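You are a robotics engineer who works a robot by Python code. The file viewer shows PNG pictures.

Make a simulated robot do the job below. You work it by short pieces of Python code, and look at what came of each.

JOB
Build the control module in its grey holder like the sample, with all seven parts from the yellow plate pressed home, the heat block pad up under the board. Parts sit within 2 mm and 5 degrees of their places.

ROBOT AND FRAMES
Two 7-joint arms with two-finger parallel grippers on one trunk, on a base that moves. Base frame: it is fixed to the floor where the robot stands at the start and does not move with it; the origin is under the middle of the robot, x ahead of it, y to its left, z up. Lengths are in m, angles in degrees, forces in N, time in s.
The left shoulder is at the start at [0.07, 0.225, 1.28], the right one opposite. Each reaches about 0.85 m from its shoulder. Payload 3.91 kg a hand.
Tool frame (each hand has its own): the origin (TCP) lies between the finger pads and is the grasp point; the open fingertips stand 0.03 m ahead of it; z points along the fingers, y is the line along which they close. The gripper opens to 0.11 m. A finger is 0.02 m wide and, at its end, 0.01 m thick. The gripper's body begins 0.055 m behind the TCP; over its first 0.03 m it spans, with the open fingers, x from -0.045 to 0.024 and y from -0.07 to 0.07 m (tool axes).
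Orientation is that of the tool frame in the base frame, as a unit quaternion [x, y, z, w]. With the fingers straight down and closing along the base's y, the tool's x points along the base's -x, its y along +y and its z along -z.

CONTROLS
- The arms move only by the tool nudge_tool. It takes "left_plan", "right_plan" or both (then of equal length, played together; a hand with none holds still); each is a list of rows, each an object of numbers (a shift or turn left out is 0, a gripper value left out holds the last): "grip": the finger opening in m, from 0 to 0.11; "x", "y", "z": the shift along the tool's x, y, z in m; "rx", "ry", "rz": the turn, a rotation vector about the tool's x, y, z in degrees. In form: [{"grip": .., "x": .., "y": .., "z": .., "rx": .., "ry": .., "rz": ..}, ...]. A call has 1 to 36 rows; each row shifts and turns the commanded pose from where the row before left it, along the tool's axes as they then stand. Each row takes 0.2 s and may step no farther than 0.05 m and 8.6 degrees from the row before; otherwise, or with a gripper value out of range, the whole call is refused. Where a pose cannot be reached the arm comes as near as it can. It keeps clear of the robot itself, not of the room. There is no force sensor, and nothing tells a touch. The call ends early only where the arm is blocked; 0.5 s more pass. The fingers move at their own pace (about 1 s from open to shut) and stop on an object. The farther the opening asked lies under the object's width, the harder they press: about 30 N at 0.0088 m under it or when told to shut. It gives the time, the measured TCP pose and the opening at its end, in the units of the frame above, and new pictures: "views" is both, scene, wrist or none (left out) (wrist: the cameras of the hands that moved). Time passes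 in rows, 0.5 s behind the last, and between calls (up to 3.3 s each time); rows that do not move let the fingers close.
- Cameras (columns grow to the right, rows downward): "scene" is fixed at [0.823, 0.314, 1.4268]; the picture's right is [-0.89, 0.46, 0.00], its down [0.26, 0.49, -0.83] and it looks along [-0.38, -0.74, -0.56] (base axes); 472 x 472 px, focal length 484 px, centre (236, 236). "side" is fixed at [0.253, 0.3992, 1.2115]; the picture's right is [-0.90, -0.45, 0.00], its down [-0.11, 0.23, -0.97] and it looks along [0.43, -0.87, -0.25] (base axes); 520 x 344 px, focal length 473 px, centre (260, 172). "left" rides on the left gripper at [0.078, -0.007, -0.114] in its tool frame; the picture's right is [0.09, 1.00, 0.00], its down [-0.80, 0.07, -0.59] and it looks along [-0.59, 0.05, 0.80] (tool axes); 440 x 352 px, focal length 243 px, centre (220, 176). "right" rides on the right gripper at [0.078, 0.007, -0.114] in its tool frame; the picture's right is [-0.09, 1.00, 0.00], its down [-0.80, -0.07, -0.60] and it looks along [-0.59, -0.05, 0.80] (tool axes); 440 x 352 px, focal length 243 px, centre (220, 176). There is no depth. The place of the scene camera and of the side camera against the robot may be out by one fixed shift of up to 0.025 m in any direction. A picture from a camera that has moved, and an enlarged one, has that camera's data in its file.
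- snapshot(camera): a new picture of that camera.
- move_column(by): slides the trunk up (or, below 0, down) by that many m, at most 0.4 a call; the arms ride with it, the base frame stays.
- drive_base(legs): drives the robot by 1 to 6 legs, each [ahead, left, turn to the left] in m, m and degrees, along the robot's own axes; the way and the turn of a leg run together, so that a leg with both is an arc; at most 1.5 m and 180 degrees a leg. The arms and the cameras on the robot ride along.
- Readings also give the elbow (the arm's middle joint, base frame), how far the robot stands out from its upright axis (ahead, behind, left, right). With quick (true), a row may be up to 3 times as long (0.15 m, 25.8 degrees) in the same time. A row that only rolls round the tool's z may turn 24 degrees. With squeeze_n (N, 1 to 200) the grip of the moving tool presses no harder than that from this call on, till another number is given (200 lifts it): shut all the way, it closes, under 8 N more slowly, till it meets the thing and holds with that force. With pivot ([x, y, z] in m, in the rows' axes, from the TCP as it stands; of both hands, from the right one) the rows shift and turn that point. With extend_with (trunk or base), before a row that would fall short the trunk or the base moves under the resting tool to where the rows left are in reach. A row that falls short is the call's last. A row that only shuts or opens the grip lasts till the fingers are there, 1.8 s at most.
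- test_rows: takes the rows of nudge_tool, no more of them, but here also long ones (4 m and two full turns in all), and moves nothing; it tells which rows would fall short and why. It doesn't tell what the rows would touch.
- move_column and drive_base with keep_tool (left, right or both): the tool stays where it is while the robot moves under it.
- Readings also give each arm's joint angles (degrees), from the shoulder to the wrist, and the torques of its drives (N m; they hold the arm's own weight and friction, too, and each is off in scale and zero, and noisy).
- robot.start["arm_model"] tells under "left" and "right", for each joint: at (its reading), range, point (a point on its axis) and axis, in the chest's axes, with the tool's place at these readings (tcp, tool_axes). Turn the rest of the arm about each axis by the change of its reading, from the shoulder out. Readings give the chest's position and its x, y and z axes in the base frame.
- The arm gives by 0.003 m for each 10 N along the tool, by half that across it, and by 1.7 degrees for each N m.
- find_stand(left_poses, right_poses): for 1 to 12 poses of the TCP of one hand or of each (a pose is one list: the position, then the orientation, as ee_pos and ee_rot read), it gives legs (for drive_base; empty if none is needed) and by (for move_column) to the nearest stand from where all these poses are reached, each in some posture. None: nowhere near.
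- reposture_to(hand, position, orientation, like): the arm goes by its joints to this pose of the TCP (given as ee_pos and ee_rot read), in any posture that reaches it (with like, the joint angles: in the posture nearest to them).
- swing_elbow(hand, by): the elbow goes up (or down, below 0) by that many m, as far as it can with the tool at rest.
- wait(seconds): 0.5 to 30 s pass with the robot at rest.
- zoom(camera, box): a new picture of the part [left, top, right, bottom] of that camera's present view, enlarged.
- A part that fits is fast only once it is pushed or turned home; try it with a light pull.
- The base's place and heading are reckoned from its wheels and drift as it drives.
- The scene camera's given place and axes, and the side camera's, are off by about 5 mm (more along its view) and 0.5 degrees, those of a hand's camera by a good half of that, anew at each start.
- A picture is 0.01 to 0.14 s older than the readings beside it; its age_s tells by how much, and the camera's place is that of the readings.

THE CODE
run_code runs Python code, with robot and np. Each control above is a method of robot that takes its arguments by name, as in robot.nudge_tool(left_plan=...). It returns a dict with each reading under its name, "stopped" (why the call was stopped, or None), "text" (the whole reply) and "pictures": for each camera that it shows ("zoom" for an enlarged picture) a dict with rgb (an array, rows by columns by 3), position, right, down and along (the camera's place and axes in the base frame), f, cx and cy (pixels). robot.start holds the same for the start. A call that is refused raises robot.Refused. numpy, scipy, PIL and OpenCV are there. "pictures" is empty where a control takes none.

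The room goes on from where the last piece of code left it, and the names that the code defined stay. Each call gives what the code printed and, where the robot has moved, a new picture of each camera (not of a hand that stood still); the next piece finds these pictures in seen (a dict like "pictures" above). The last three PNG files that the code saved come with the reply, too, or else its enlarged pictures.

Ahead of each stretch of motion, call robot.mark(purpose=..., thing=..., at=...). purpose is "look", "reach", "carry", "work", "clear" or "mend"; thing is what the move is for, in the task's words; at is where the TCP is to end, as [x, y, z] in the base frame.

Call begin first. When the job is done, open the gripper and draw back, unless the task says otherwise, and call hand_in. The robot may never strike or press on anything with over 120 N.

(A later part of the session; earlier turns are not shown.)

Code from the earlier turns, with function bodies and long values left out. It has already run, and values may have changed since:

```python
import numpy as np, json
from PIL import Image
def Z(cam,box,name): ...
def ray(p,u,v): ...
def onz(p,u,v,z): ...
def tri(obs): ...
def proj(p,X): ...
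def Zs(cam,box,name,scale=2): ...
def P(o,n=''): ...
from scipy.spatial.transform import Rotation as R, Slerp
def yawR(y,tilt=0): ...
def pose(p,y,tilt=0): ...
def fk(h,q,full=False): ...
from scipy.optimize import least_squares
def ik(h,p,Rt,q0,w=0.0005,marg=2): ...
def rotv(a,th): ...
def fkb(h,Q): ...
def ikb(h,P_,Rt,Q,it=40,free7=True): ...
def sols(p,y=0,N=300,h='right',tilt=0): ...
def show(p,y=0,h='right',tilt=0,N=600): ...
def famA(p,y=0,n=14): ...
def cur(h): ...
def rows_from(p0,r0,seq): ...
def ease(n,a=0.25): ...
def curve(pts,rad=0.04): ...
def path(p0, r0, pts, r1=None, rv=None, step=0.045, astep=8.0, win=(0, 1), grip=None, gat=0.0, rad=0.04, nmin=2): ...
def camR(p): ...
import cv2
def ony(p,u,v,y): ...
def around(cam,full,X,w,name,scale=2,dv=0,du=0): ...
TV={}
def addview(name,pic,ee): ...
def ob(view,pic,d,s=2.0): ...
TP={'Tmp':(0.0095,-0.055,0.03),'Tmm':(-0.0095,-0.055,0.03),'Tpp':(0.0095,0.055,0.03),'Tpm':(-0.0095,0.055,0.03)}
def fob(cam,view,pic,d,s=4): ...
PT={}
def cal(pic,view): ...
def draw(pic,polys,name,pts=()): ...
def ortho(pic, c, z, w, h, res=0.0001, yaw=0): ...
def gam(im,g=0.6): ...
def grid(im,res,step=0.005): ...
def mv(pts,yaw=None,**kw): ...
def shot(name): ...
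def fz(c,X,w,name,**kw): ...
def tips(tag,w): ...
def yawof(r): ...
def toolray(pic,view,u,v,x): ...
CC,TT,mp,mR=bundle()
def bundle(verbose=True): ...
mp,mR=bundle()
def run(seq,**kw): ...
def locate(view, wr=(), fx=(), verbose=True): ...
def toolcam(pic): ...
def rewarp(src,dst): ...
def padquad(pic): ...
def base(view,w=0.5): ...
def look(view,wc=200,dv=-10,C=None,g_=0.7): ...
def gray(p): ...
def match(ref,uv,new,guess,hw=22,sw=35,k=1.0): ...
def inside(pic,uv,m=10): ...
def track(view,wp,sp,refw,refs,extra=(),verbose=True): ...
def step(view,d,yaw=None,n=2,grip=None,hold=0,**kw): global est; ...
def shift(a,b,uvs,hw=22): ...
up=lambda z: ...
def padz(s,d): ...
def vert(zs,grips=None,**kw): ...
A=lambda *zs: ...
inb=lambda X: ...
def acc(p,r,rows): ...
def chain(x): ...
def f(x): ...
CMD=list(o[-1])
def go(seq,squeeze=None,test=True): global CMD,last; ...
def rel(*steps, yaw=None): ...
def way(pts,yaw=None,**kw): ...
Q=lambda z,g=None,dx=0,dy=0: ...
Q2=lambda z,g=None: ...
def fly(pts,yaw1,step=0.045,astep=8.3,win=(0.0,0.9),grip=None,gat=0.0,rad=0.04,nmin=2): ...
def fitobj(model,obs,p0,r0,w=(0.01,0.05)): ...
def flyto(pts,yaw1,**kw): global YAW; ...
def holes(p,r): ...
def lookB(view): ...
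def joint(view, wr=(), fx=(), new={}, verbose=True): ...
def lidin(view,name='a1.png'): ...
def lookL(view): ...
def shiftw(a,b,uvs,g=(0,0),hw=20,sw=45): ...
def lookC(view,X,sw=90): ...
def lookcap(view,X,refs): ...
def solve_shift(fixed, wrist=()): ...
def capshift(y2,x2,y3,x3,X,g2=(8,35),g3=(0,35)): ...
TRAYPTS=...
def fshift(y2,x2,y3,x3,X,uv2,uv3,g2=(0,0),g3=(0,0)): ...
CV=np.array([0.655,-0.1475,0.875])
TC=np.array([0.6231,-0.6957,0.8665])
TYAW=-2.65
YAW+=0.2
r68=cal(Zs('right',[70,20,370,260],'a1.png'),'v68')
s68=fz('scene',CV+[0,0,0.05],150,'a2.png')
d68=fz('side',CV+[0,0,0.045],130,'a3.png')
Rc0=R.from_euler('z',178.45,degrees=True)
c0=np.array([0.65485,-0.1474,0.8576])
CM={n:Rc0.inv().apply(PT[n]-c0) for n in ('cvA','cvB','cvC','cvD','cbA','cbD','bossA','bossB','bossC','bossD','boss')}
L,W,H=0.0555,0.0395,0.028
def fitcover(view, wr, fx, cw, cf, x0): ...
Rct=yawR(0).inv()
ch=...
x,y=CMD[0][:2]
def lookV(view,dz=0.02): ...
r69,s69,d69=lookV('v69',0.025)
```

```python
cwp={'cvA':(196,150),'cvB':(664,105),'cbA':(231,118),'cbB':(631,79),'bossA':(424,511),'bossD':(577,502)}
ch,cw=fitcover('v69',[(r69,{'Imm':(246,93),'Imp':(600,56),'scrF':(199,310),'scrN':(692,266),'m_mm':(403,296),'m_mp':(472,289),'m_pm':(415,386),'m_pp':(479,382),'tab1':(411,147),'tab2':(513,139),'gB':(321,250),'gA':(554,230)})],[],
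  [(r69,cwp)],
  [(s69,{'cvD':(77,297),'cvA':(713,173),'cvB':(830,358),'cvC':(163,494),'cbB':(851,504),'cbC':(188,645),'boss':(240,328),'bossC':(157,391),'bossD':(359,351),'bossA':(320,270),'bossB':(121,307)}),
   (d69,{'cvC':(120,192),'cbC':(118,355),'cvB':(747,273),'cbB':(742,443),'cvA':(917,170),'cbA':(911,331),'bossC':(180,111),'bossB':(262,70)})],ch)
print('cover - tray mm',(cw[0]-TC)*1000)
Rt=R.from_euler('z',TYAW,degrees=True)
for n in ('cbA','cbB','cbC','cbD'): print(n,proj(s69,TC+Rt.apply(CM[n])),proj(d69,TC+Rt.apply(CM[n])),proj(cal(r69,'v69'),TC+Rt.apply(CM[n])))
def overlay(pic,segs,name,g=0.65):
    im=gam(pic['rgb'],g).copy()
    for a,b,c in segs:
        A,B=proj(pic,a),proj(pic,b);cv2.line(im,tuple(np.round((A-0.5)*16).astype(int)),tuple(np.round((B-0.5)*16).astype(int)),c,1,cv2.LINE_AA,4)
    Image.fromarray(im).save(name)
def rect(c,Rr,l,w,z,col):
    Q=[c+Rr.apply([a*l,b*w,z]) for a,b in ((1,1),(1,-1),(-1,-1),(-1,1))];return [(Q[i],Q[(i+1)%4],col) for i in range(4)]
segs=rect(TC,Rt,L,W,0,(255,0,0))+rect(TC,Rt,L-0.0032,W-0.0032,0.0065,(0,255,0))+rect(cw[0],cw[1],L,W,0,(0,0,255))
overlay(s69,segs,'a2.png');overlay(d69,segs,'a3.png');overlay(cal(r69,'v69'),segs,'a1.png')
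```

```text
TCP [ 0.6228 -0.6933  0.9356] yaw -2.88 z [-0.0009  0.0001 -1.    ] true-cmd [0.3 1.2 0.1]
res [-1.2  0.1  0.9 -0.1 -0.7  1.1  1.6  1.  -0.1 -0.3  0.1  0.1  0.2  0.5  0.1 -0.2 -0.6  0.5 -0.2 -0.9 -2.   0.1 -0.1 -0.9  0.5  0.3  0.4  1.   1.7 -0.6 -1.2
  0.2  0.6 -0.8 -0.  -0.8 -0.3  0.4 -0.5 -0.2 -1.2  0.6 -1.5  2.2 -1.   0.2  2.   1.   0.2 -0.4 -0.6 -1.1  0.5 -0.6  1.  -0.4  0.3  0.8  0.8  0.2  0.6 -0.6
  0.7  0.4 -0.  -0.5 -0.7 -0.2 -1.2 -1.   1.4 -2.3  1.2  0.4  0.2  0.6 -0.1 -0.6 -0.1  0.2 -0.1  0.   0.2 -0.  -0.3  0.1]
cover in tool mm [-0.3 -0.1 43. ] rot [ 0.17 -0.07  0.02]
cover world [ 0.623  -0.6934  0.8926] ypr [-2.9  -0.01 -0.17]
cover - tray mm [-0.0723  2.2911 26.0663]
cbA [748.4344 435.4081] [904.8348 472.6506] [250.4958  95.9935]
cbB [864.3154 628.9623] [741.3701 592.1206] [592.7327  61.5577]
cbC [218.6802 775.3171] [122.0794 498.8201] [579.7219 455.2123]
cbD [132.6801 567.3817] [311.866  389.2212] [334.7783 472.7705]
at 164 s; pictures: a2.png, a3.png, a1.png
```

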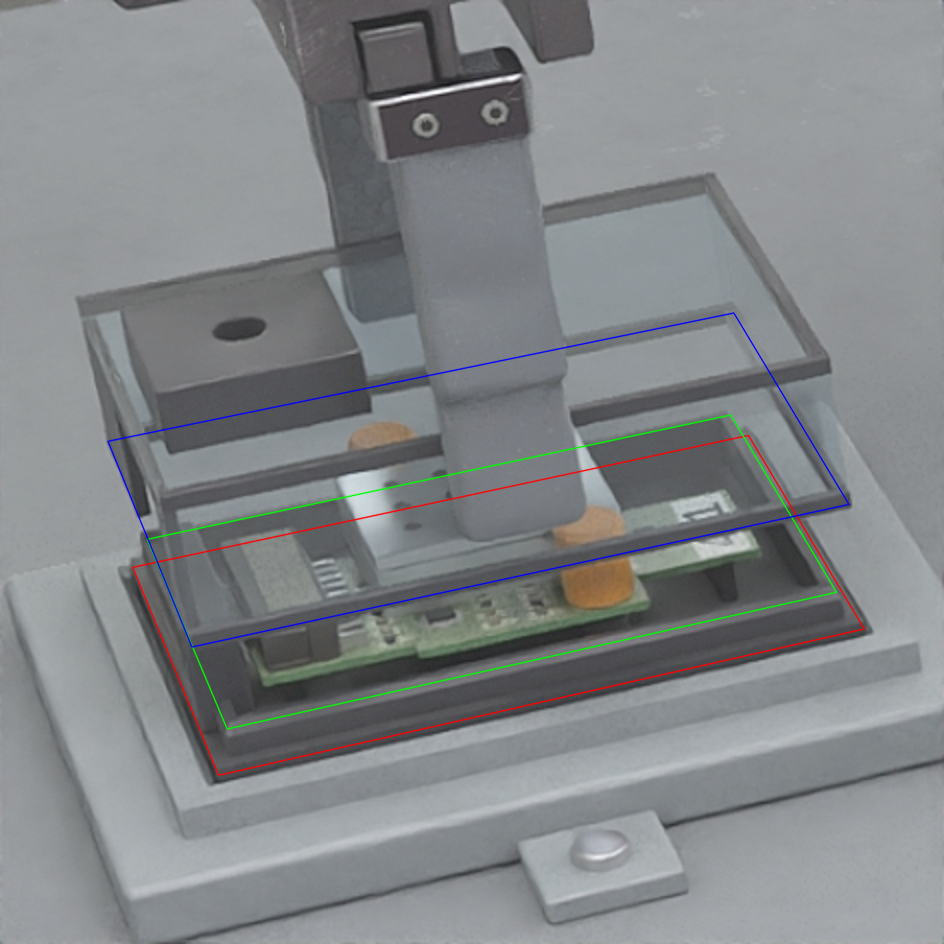

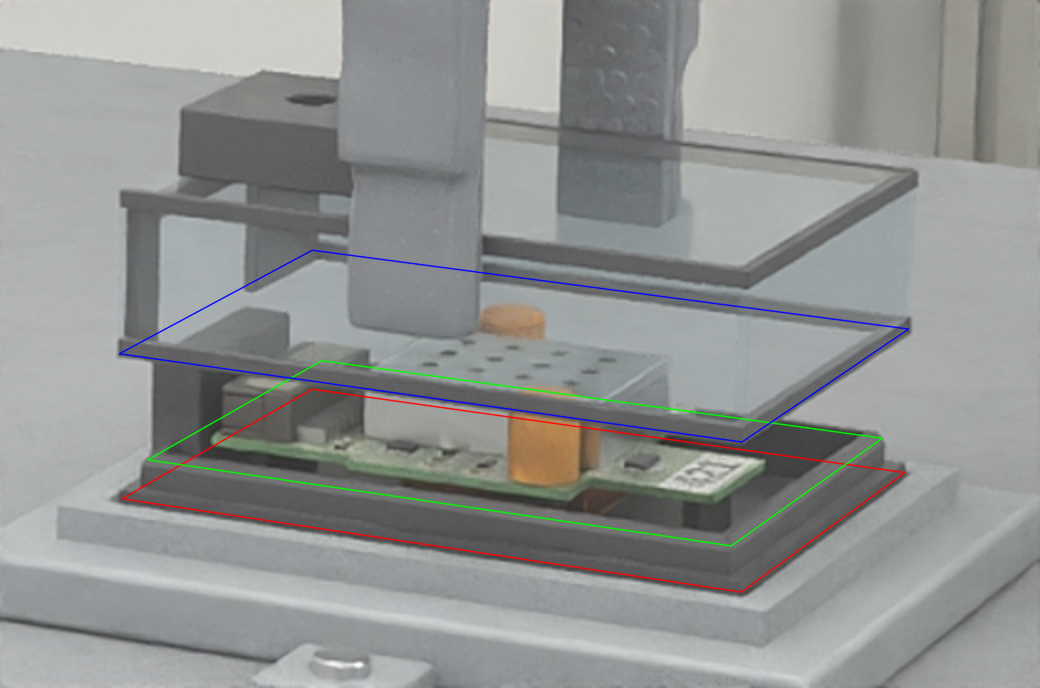

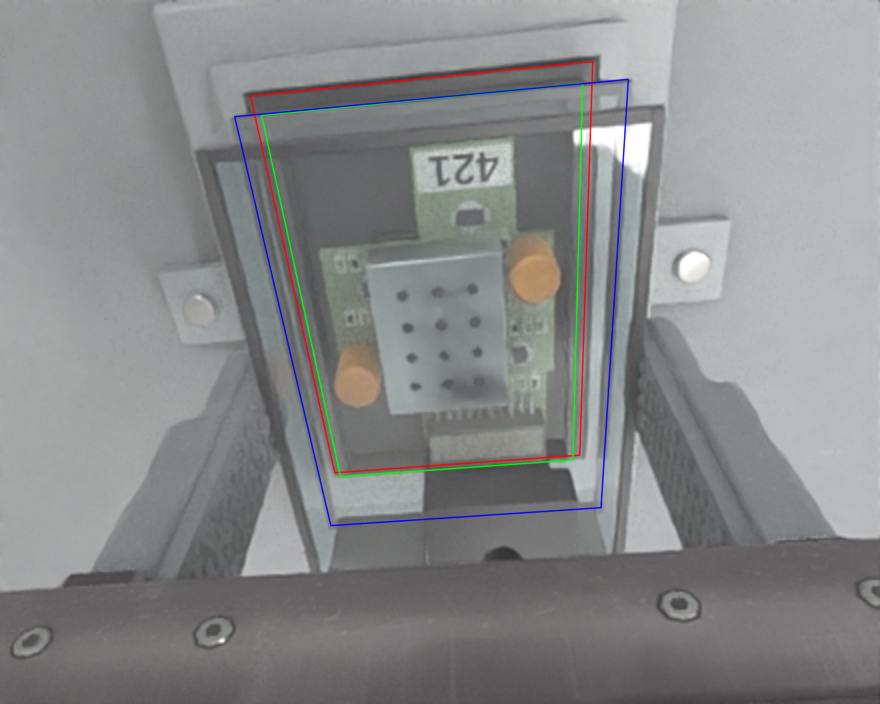

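```python
go(rel((-0.1,-1.6,-1.0),(-0.1,-1.6,-2.0),(-0.1,-1.6,-2.0),yaw=0.2));YAW+=0.2
W69={'Imm':(246,93),'Imp':(600,56),'scrF':(199,310),'scrN':(692,266),'m_mm':(403,296),'m_mp':(472,289),'m_pm':(415,386),'m_pp':(479,382),'tab1':(411,147),'tab2':(513,139),'gB':(321,250),'gA':(554,230)}
S69={'cvD':(77,297),'cvA':(713,173),'cvB':(830,358),'cvC':(163,494),'cbB':(851,504),'cbC':(188,645),'boss':(240,328),'bossC':(157,391),'bossD':(359,351),'bossA':(320,270),'bossB':(121,307)}
D69={'cvC':(120,192),'cbC':(118,355),'cvB':(747,273),'cbB':(742,443),'cvA':(917,170),'cbA':(911,331),'bossC':(180,111),'bossB':(262,70)}
cw69=cw;TT69=TT['v69'];CMD69=np.array([0.6225,-0.6945,0.9355]);r69c=cal(r69,'v69')
def trackcover(view,a,b,c,dguess,thr=0.75):
    W_={};S_={};D_={}
    for n,uv in W69.items():
        g_=np.array(uv)+proj(r69c,PT[n]-dguess)-proj(r69c,PT[n]);m,cc_=match(r69,uv,a,g_,hw=13,sw=12)
        if cc_>thr: W_[n]=m
    for ref,new,src,dst in ((s69,b,S69,S_),(d69,c,D69,D_)):
        for n,uv in src.items():
            X=cw69[0]+cw69[1].apply(CM[n]);g_=np.array(uv)+proj(new,X+dguess)-proj(ref,X);m,cc_=match(ref,uv,new,g_,hw=13,sw=14)
            if cc_>thr: dst[n]=m
    print(list(W_),list(S_),list(D_))
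    C_={}
    for n,uv in cwp.items():
        m,cc_=match(r69,uv,a,uv,hw=10,sw=10)
        if cc_>thr: C_[n]=m
    o=fitcover(view,[(a,W_)],[],[(a,C_)],[(b,S_),(c,D_)],ch)
    print('cover - tray mm',np.round((o[1][0]-TC)*1000,2));return o
r70,s70,d70=lookV('v70',0.025)
ch,cw=trackcover('v70',r70,s70,d70,CMD[0]-CMD69)
```

```text
rows 3 t 164.7 stopped None cmd [ 0.6224 -0.6961  0.9335] read-cmd mm [ 0.8 -0.2  0.7] rot [ 0.23 -0.12 -0.2 ] grip 0.0792
  q [78.6, 73.1, -106.6, 58.4, -64.2, 11.3, 81.2] tq [11.64, 2.79, 6.35, -1.35, 0.0, -0.1, -0.16]
a1.png (880, 704) f 712.4
a2.png (944, 944) f 6348.2
a3.png (1040, 688) f 7021.0
['Imm', 'Imp', 'scrN', 'm_mm', 'm_mp', 'm_pm', 'm_pp', 'tab1', 'tab2', 'gB', 'gA'] ['cvD', 'cvA', 'cvB', 'cvC', 'cbB', 'cbC', 'boss', 'bossC', 'bossD', 'bossA', 'bossB'] ['cvC', 'cbC', 'cvB', 'cbB', 'cvA', 'cbA', 'bossC', 'bossB']
TCP [ 0.6226 -0.6948  0.9337] yaw -2.81 z [-0.0012  0.0028 -1.    ] true-cmd [0.2 1.3 0.2]
res [-1.6  0.   0.4 -0.1  1.3  0.6 -0.2  0.2 -0.2  0.1  0.3  0.3  0.4  0.2 -0.3  0.6  0.2 -1.  -1.7 -0.1 -0.4  0.   0.2  0.4  0.3  1.1  1.2 -0.7 -1.  -0.1  0.8
 -0.7  0.2 -0.9 -0.5  0.5 -0.5  0.  -1.2 -0.1 -1.3  2.  -0.6 -0.4  2.4  0.9 -0.5 -0.4 -0.5 -1.6  0.6 -0.3  1.2 -0.3  0.5  0.7  1.   0.   0.8 -0.5  1.1 -0.2
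 -5.   2.2 -0.8 -0.6 -1.  -1.1  1.6 -2.4  1.5  1.  -0.2  0.8 -0.2 -0.2  0.3  0.3  0.   0.   0.  -0.   0.  -0. ]
cover in tool mm [-0.2 -0.  43. ] rot [ 0.16 -0.01 -0.03]
cover world [ 0.6227 -0.6947  0.8907] ypr [-2.78  0.06 -0.  ]
cover - tray mm [-0.35  0.96 24.17]
at 165 s; pictures: scene, side, a1.png, a2.png, a3.png
```

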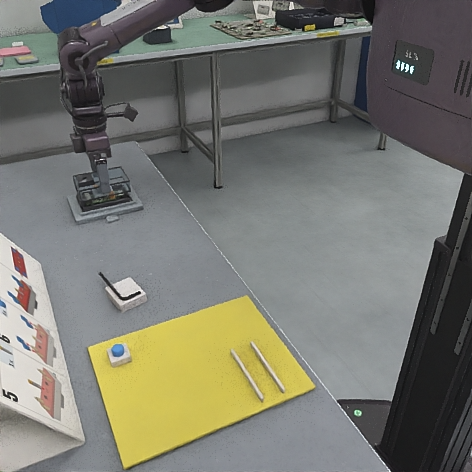

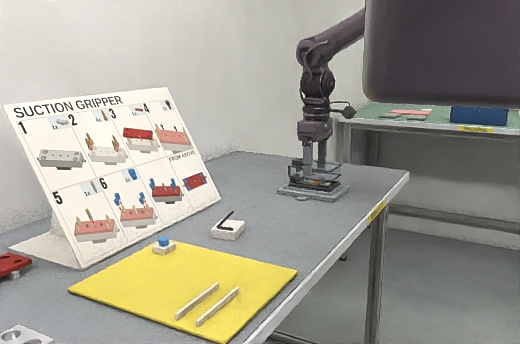

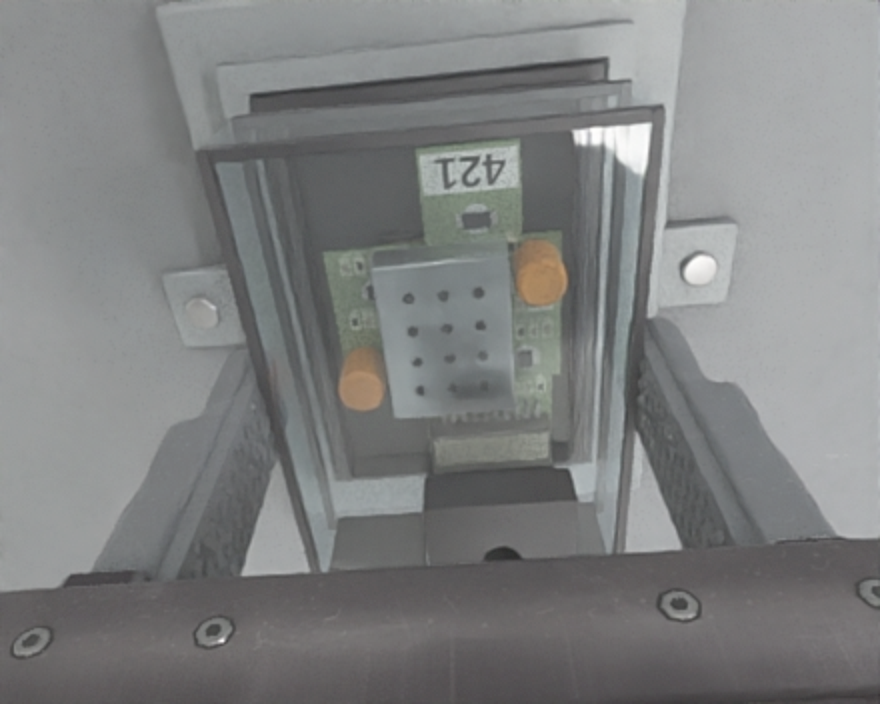

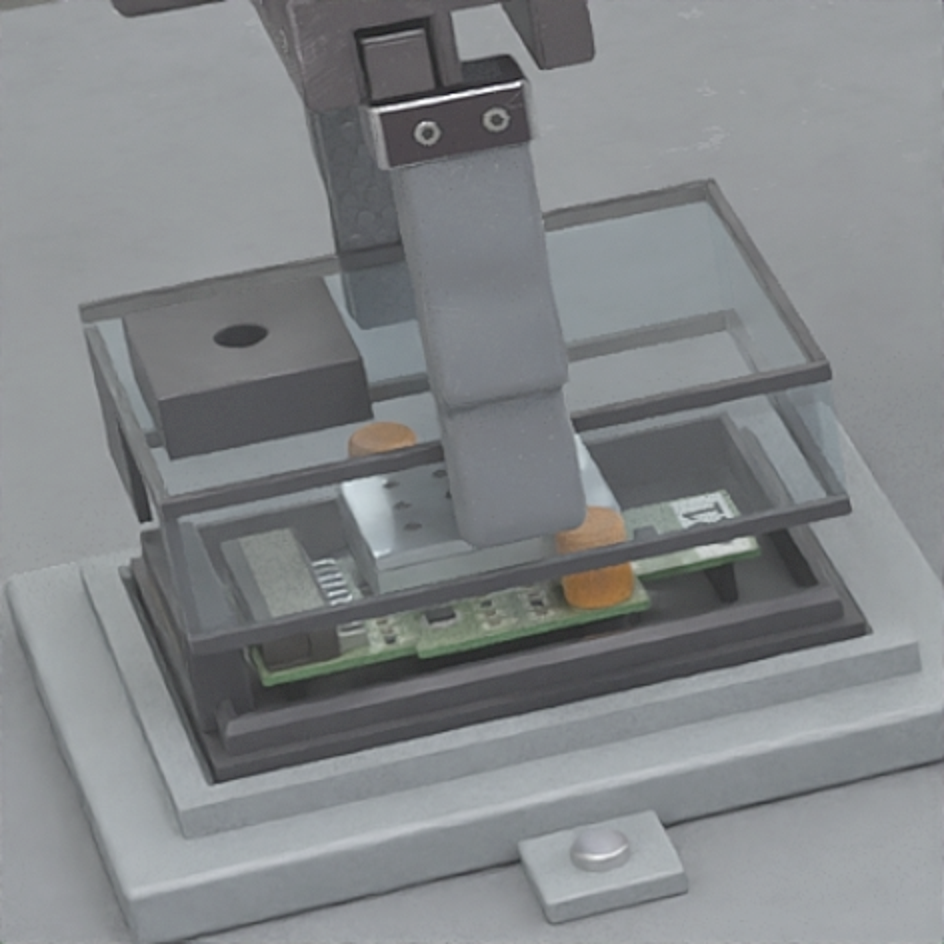

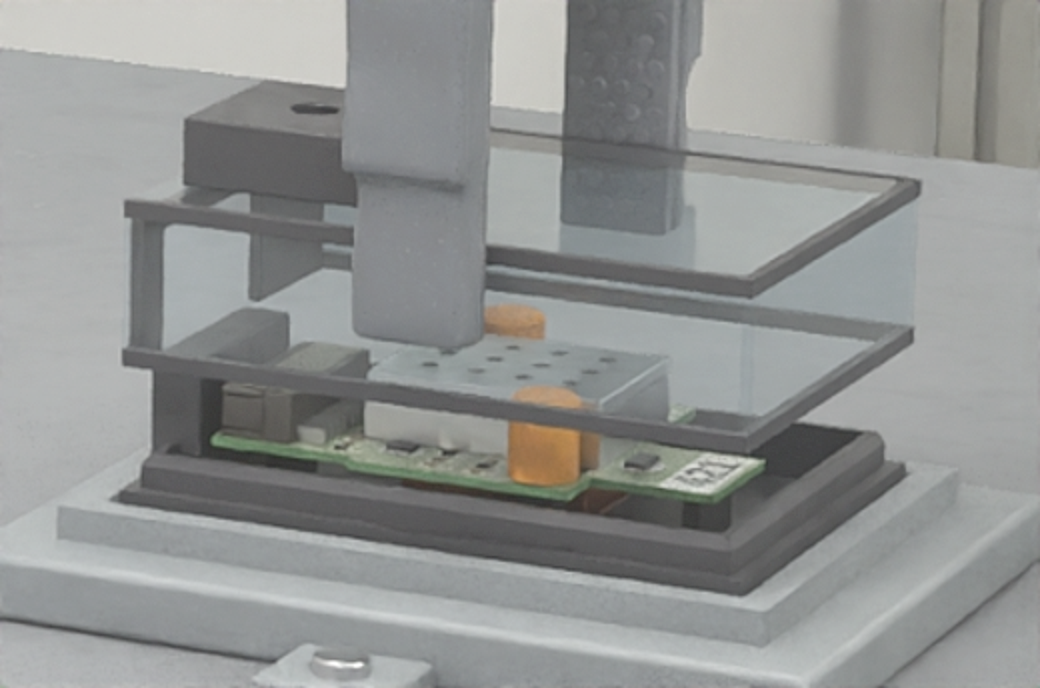

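```python
go(rel((0.2,-0.9,-0.8),(0.2,-0.9,-4),(0.2,-0.9,-9),(0.2,-0.9,-13),(0.2,-0.9,-13)))
r71,s71,d71=lookV('v71',0.025)
ch,cw=trackcover('v71',r71,s71,d71,CMD[0]-CMD69,thr=0.7)
```

```text
rows 5 t 165.9 stopped None cmd [ 0.6226 -0.697   0.9205] read-cmd mm [-0.7 -2.3  4.6] rot [ 0.55 -0.93 -0.09] grip 0.0794
  q [76.7, 72.4, -106.5, 57.0, -62.0, 12.7, 81.0] tq [9.73, 0.8, 4.76, -1.13, 0.28, -0.34, -0.04]
a1.png (880, 704) f 712.4
a2.png (944, 944) f 6348.2
a3.png (1040, 688) f 7021.0
['Imm', 'Imp', 'scrN', 'm_mm', 'm_mp', 'm_pm', 'tab1', 'tab2', 'gB', 'gA'] ['cvA', 'cvB', 'cbB', 'boss'] ['cvB', 'cbA', 'bossC']
TCP [ 0.6216 -0.6966  0.9232] yaw -2.93 z [ 0.0137  0.0103 -0.9999] true-cmd [-1.   0.4  2.7]
res [-2.1  1.2  1.8 -0.1  3.2  1.8 -0.8 -0.7 -0.1 -0.4  0.   0.4 -0.6 -0.4 -0.5 -2.  -3.  -0.5 -0.1  0.3  1.1  0.8  4.6  2.6 -0.6 -6.7 -1.4 -0.3 -0.1 -0.2 -3.2
 -0.5  2.  -3.1  0.5  0.3  5.5  0.3 -0.6  1.2 -0.1  1.  -0.7  0.8 -0.2  0.1 -0.1  0.2  1.6 -0.2 -0.6 -0.4]
cover in tool mm [-0.4  0.4 46.2] rot [-0.07 -0.67 -0.52]
cover world [ 0.6227 -0.6958  0.877 ] ypr [-2.41 -1.46  0.63]
cover - tray mm [-0.43 -0.06 10.54]
at 166 s; pictures: scene, right, side, a1.png, a2.png, a3.png
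```

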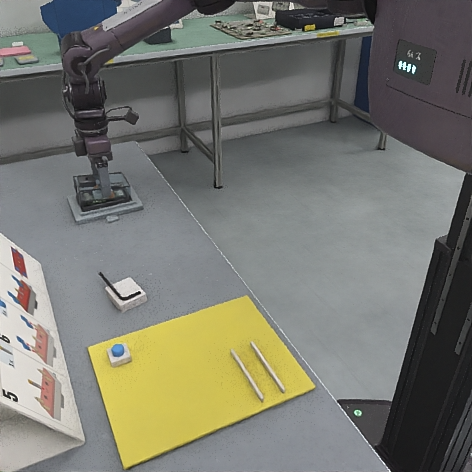

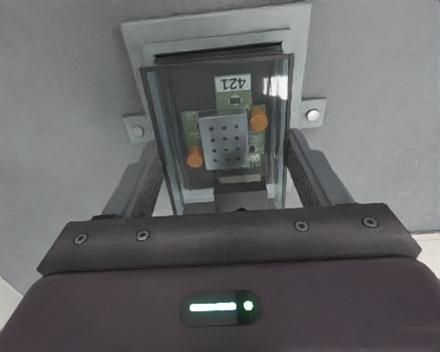

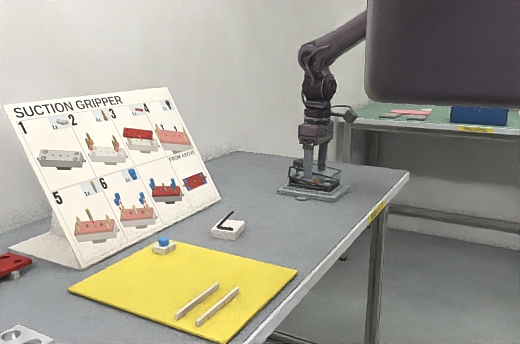

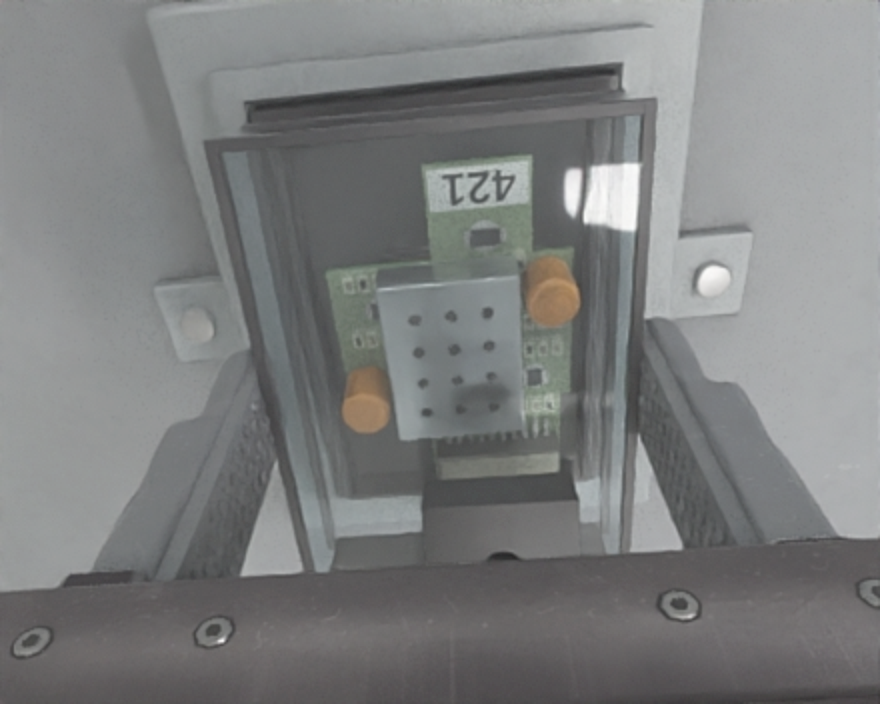

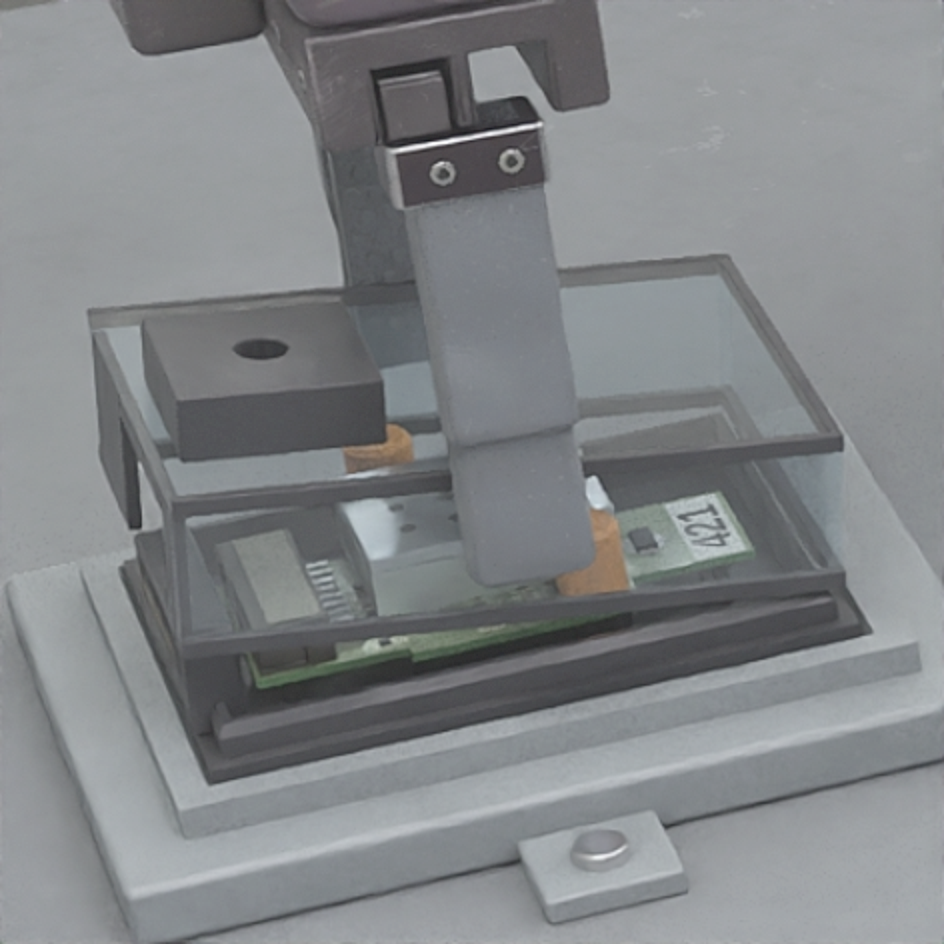

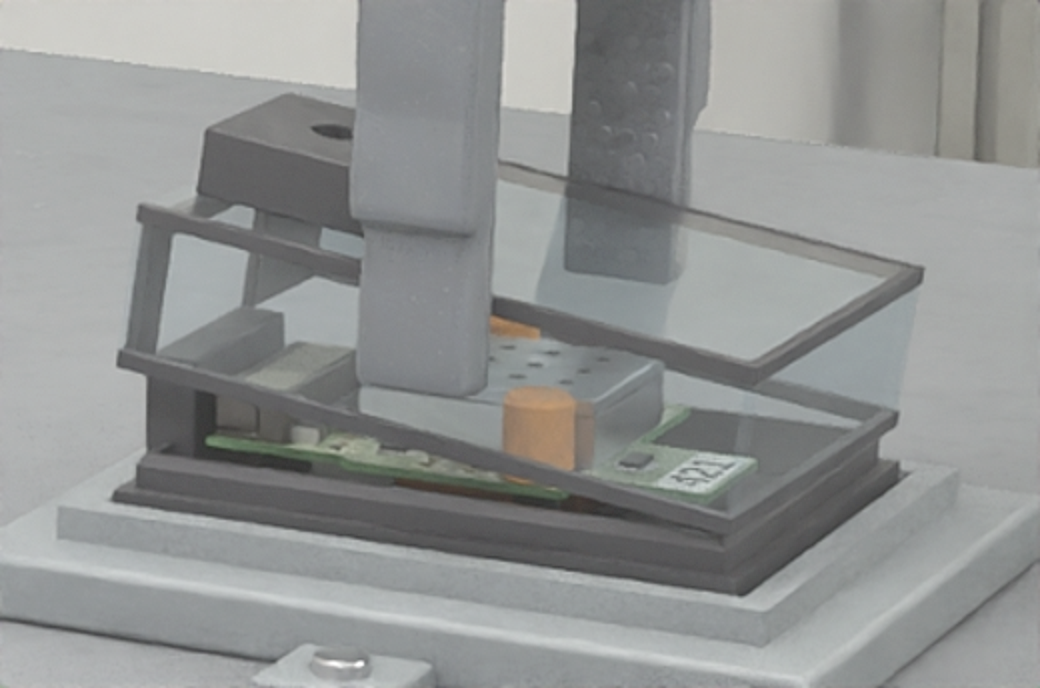

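```python
XQ=np.array([0.678,-0.69,0.885])
e2=fz('scene',XQ,26,'a2.png');e3=fz('side',XQ,28,'a3.png')
Image.fromarray(gam(e2['rgb'],0.5)).save('a2.png');Image.fromarray(gam(e3['rgb'],0.5)).save('a3.png')
e1=cal(Zs('right',[170,150,290,246],'a1.png'),'v71');Image.fromarray(gam(e1['rgb'],0.5)).save('a1.png')
```

```text
a2.png (944, 944) f 15493.8
a3.png (1040, 688) f 15122.2
a1.png (880, 704) f 1781.0
at 166 s; pictures: a2.png, a3.png, a1.png
```

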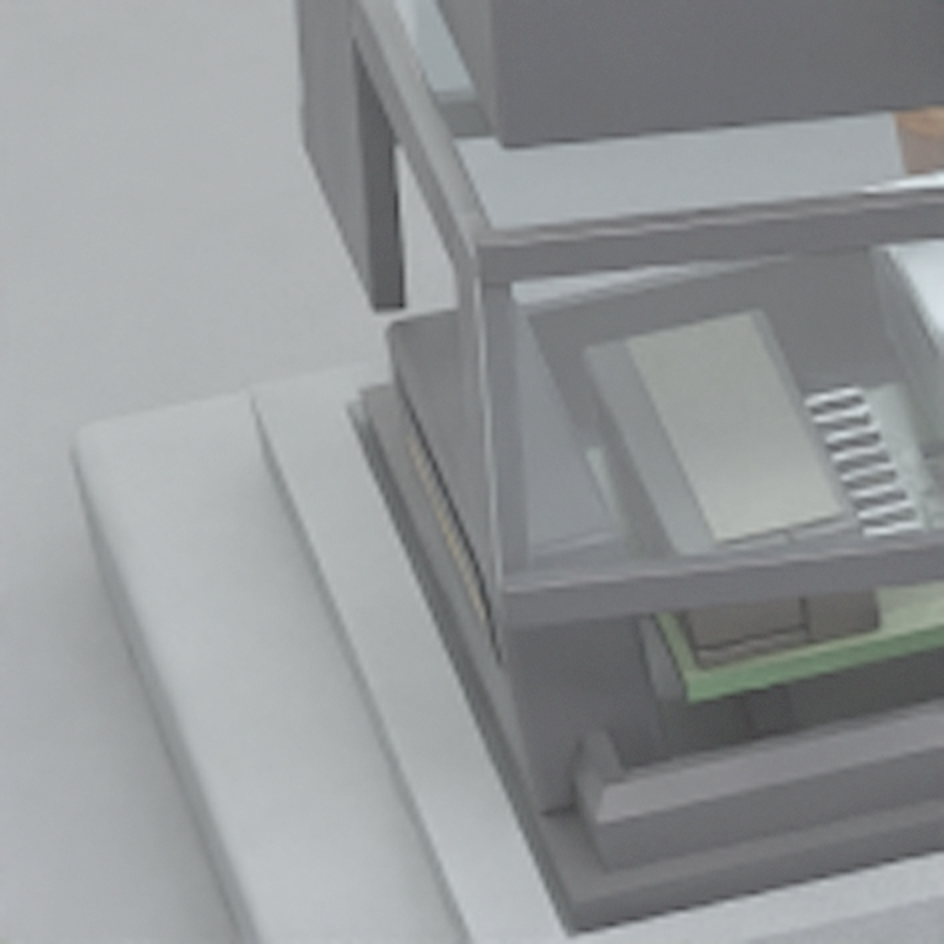

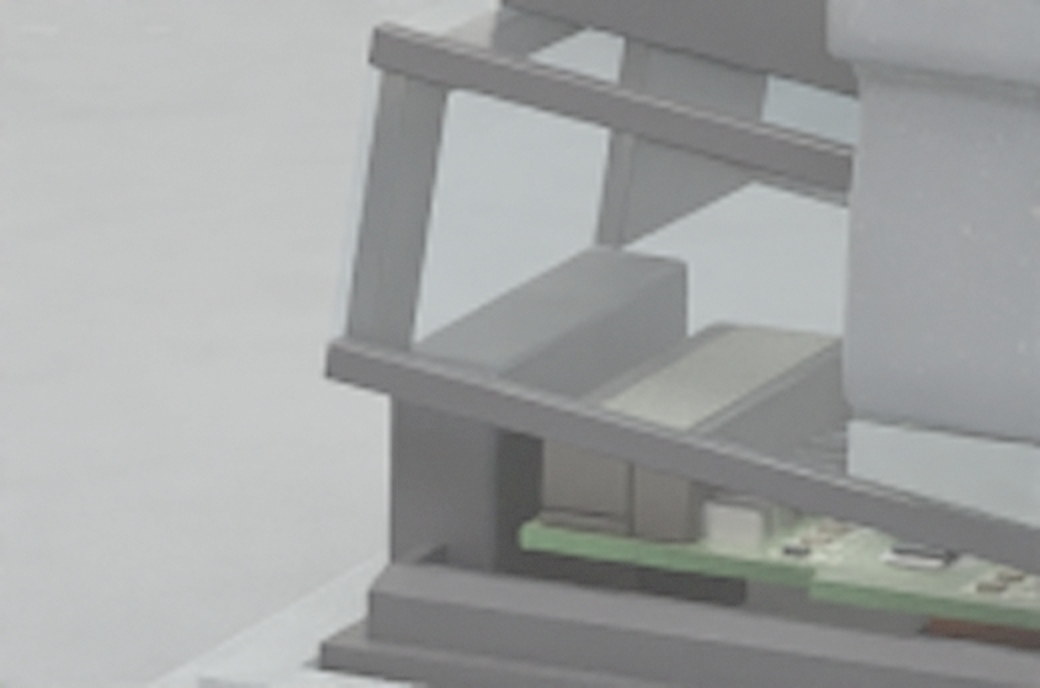

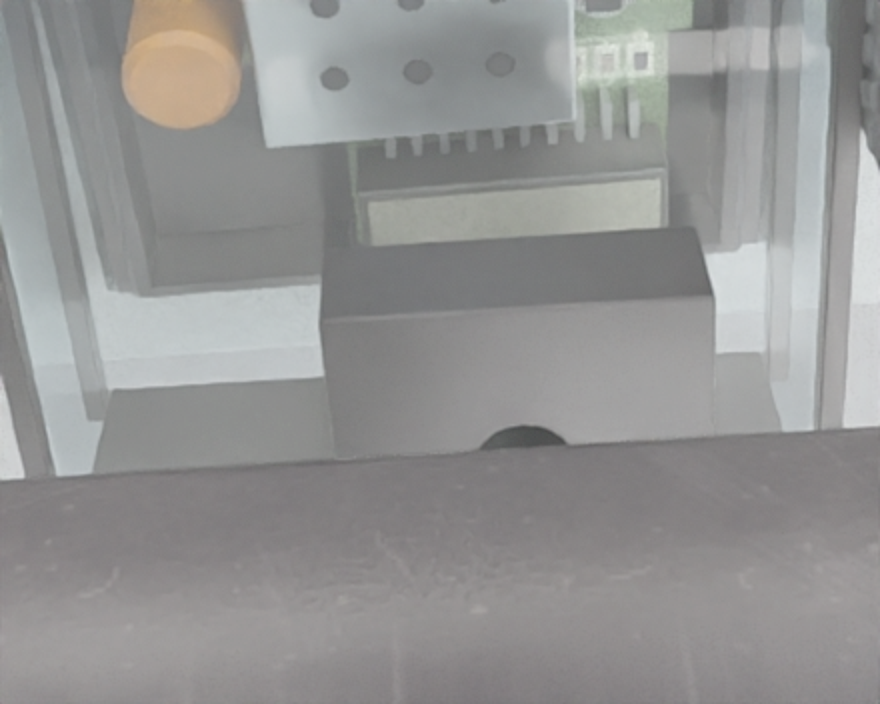

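```python
dT=solve_shift([(s70,PT['tab2'],shift(s70,s71,[(262,680)],hw=12)[0]),(d70,PT['tab2'],shift(d70,d71,[(215,440)],hw=10)[0])])
print(shift(s70,s71,[(262,680),(225,735),(838,605),(750,545)],hw=12),shift(d70,d71,[(215,440),(150,462),(125,495),(757,468),(730,545)],hw=10))
for n in TRAYPTS: PT[n+'_0']=np.array(PT[n])
x0=(np.array([-0.0025,0,0.043]),R.from_euler('y',-7,degrees=True)*Rct)
print(np.round((TV['v71'][1]*x0[1]).as_euler('zyx',degrees=True),1))
W71={'Imm':(244,103),'Imp':(622,63),'scrF':(198,326),'scrN':(713,280)}
C71={'cvA':(204,142),'cvB':(657,98),'bossA':(422,509),'bossD':(578,500)}
S71={'cvD':(88,310),'cvA':(728,254),'cvB':(842,434),'cvC':(174,498),'cbB':(845,586),'cbC':(181,659),'boss':(261,349),'bossC':(175,402),'bossD':(382,379),'bossA':(344,303),'bossB':(140,322)}
D71={'cvC':(138,206),'cbC':(116,364),'cvB':(757,371),'cbB':(727,535),'cvA':(924,266),'cbA':(894,427),'bossC':(205,129),'bossB':(288,93),'boss':(335,132)}
ch71,cw71=fitcover('v71',[(r71,W71)],[],[(r71,C71)],[(s71,S71),(d71,D71)],x0)
J1=P([(e2,372,310),(e3,598,247)],'far jamb outer');J2=P([(e2,404,307),(e3,622,249)],'far jamb inner')
print(cw71[1].inv().apply(J1-cw71[0])*1000,cw71[1].inv().apply(J2-cw71[0])*1000)
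B1=P([(e2,388,324),(e3,597,247)],'block far outer top')
print('block near face foot',onz(e2,541,813,0.8665),'near inner top',P([(e2,618,535),(e3,497,385)]))
```

```text
shift mm [ 0.98 -0.34 -0.39] res [ 0.1 -0.5 -0.3  0.4]
[array([-5.8,  3. ]), array([-5.2,  2.4]), array([-5.9,  3.8]), array([-6.9,  0.8])] [array([-4.9,  0.6]), array([-5.2, -0.3]), array([-4.2, -0.7]), array([-7.2, -1.2]), array([-6.6,  5.2])]
[-3.  -7.7  0.1]
TCP [ 0.6217 -0.696   0.9253] yaw -2.95 z [ 0.0133  0.0057 -0.9999] true-cmd [-0.9  1.   4.8]
res [-0.4 -0.2  0.1 -0.4 -1.3  1.   0.7  0.3  0.9 -0.4 -0.6  0.5  0.7 -0.5 -0.1 -0.2  0.1  0.5 -0.6  0.5 -0.4  1.7 -1.5  3.3 -0.8 -0.8  0.6 -1.   0.4 -0.2  0.7
 -2.3 -0.   0.8 -0.  -0.1  1.  -0.8  0.   0.6  0.1  0.5 -0.5 -0.5  0.8 -0.9 -1.4  1.   0.1 -2.1  1.1 -1.1 -0.3  0.4  0.7  0.1 -0.1  1.3  0.4 -0.4 -0.1  0.
 -0.1  0.  -0.  -0.3  0.6 -0.1]
cover in tool mm [-2.8  0.1 42.9] rot [-0.38 -6.28 -0.07]
cover world [ 0.625  -0.6959  0.8824] ypr [-2.87 -7.05  0.39]
far jamb outer [ 0.6796 -0.7107  0.8881] [0.1 0.1]
far jamb inner [ 0.6774 -0.7102  0.8881] [0. 0.]
[ 55.4754 -11.9905  -0.9697] [ 53.3059 -11.676   -0.662 ]
block far outer top [ 0.6789 -0.7082  0.8884] [0.2 0.2]
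 [ 0.672  -0.6708  0.8875] [0.4 0.4]
block near face foot [ 0.6804 -0.6738  0.8665] near inner top [ 0.672  -0.6708  0.8875]
at 166 s; pictures: none, as the robot has not moved
```

```python
K1=P([(e2,563,905),(e3,321,641)],'ledge corner pp');K2=P([(e2,596,826),(e3,369,594)],'rim chamfer corner pp');K3=P([(e2,603,868),(e3,369,640)],'rim foot pp')
print('block foot',onz(e2,541,813,K1[2]))
K4=P([(e2,497,628),(e3,326,379)],'cover bottom corner');K5=P([(e2,477,238),(e3,376,26)],'cover top corner')
# block near-outer vertical edge: side u=391, scene foot (541,813)
for v in (540,570,600,620): P([(e2,541,813),(e3,391,v)],'foot try %d'%v)
f2=fz('scene',np.array([0.572,-0.668,0.872]),26,'a2.png');f3=fz('side',np.array([0.572,-0.675,0.872]),28,'a3.png')
Image.fromarray(gam(f2['rgb'],0.5)).save('a2.png');Image.fromarray(gam(f3['rgb'],0.5)).save('a3.png')
```

```text
ledge corner pp [ 0.6821 -0.6591  0.8676] [0.2 0.2]
rim chamfer corner pp [ 0.6787 -0.6609  0.8717] [0. 0.]
rim foot pp [ 0.6788 -0.6615  0.8679] [0.2 0.2]
block foot [ 0.6807 -0.6718  0.8676]
cover bottom corner [ 0.6824 -0.6603  0.8889] [0. 0.]
cover top corner [ 0.6784 -0.6598  0.9181] [0.1 0.1]
foot try 540 [ 0.6806 -0.6671  0.8725] [2. 2.]
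foot try 570 [ 0.6807 -0.6688  0.8704] [1. 1.]
foot try 600 [ 0.6808 -0.6706  0.8684] [0. 0.]
foot try 620 [ 0.6809 -0.6717  0.867 ] [0.7 0.7]
a2.png (944, 944) f 15493.8
a3.png (1040, 688) f 15122.2
at 166 s; pictures: a2.png, a3.png
```

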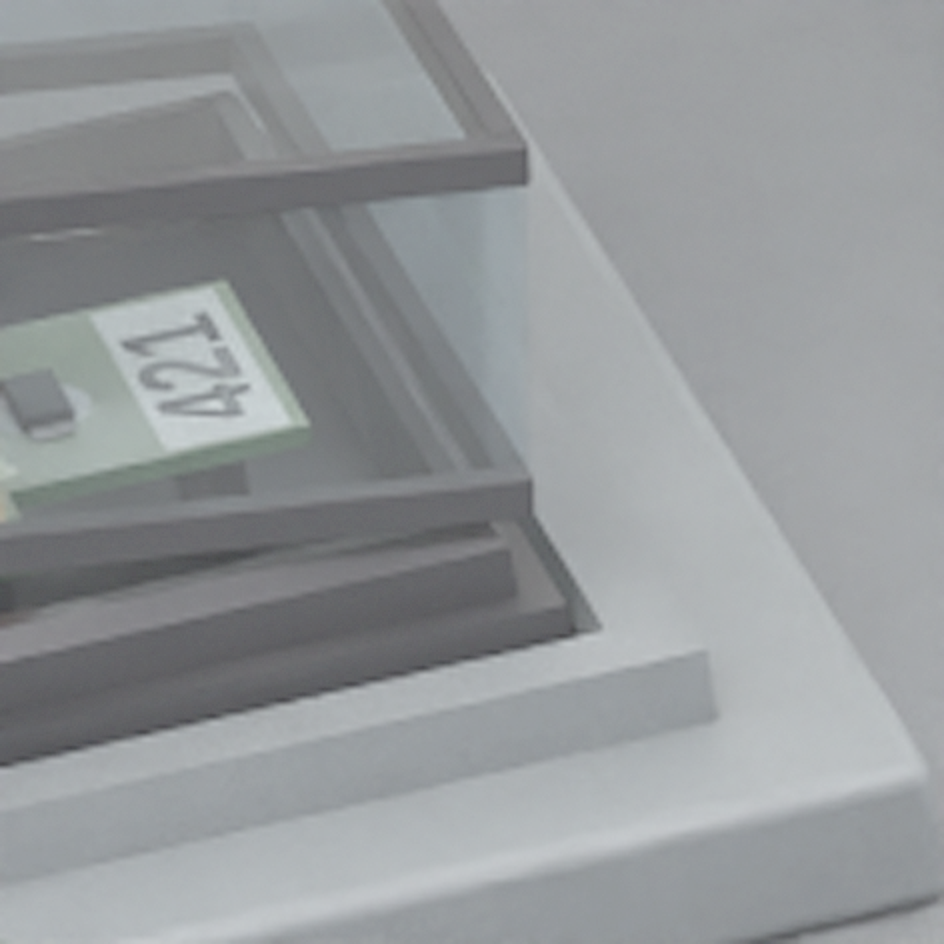

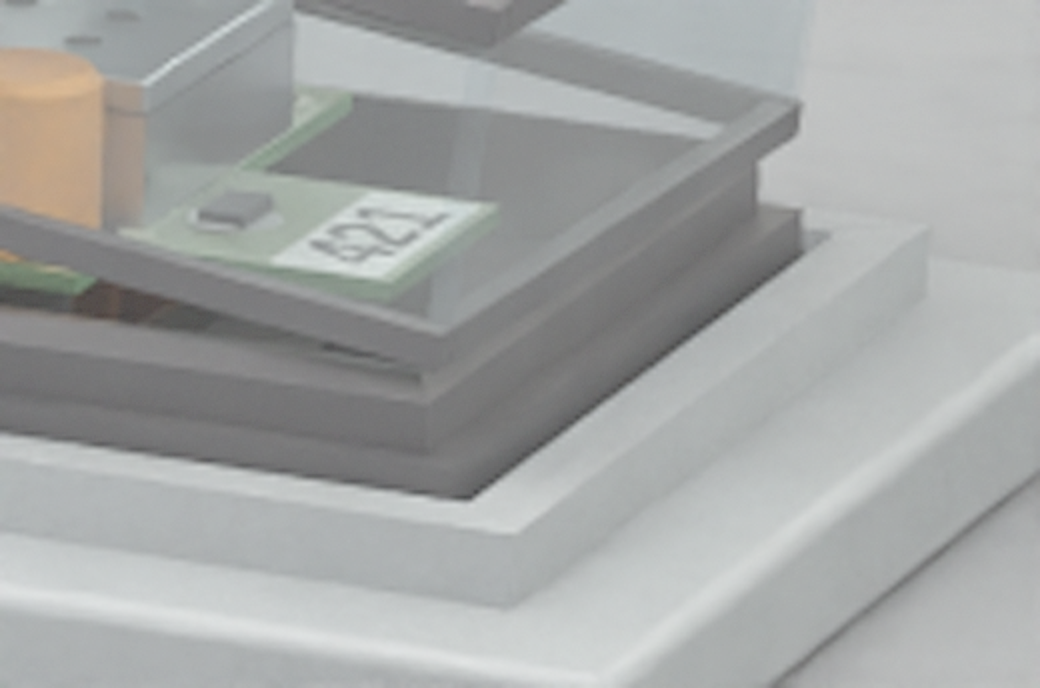

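```python
K6=P([(f2,508,547),(f3,428,403)],'rim chamfer corner mp');K7=P([(f2,515,594),(f3,428,452)],'rim foot mp');K8=P([(f2,563,606),(f3,440,472)],'ledge corner mp')
print('ledge mm',onz(f3,803,210,K1[2]),'rim foot mm',onz(f3,757,207,K1[2]))
K9=P([(f2,533,513),(f3,441,369)],'cover bottom corner mp')
for a,b,n in ((K2,K6,'chamfer'),(K3,K7,'foot'),(K1,K8,'ledge'),(K4,K9,'cover')):
    e=a-b;print(n,'len',round(np.linalg.norm(e)*1000,1),'yaw',round(np.degrees(np.arctan2(e[1],e[0])),2),'mid',(a+b)/2)
```

```text
rim chamfer corner mp [ 0.5732 -0.6559  0.8723] [0. 0.]
rim foot mp [ 0.5731 -0.6562  0.8683] [0.1 0.1]
ledge corner mp [ 0.5708 -0.6524  0.8683] [0.2 0.2]
ledge mm [ 0.5675 -0.7349  0.8676] rim foot mm [ 0.5711 -0.7341  0.8676]
cover bottom corner mp [ 0.5716 -0.6537  0.8757] [0.1 0.1]
chamfer len 105.6 yaw -2.71 mid [ 0.6259 -0.6584  0.872 ]
foot len 105.8 yaw -2.9 mid [ 0.626  -0.6589  0.8681]
ledge len 111.5 yaw -3.44 mid [ 0.6265 -0.6558  0.868 ]
cover len 111.8 yaw -3.37 mid [ 0.627  -0.657   0.8823]
at 166 s; pictures: none, as the robot has not moved
```

```python
TC=np.array([0.6243,-0.6953,0.868]);TYAW=-2.75
robot.mark(purpose='mend',thing='clear cover',at=[0.6262,-0.695,0.9335])
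Rh=yawR(-2.45,tilt=-6.3)
print('hand z',Rh.apply([0,0,1]),'cover ypr',np.round((Rh*ch71[1]).as_euler('zyx',degrees=True),2))
Pw=np.array([0.6243,-0.6950,0.8905]);ph=Pw-Rh.apply(ch71[0]);print(ph)
pc=ph-np.array([0.0002,0.0013,0.0002]);p0=CMD[0]+[0,0,0.0055]
from scipy.spatial.transform import Slerp
sl=Slerp([0,1],R.concatenate([CMD[1],Rh]))
seq=[(p0,CMD[1],None),((p0+pc)/2+[0,0,0.0005],sl(0.5),None),(pc,Rh,None),(pc,Rh,None)]
go(seq);YAW=-2.45
r72,s72,d72=lookV('v72',0.025)
```

```text
hand z [-0.1096  0.0047 -0.994 ] cover ypr [-2.4   0.01  0.39]
[ 0.6262 -0.6951  0.9335]
rows 4 t 167.2 stopped None cmd [ 0.626  -0.6964  0.9333] read-cmd mm [-0.7 -1.9  2.3] rot [ 0.06 -0.34 -0.42] grip 0.0792
  q [78.7, 64.9, -108.6, 47.0, -70.7, 14.4, 77.5] tq [12.7, 1.75, 5.02, -2.67, -0.28, -0.04, -0.14]
a1.png (880, 704) f 712.4
a2.png (944, 944) f 6348.2
a3.png (1040, 688) f 7021.0
at 167 s; pictures: scene, right, side, a1.png, a2.png, a3.png
```

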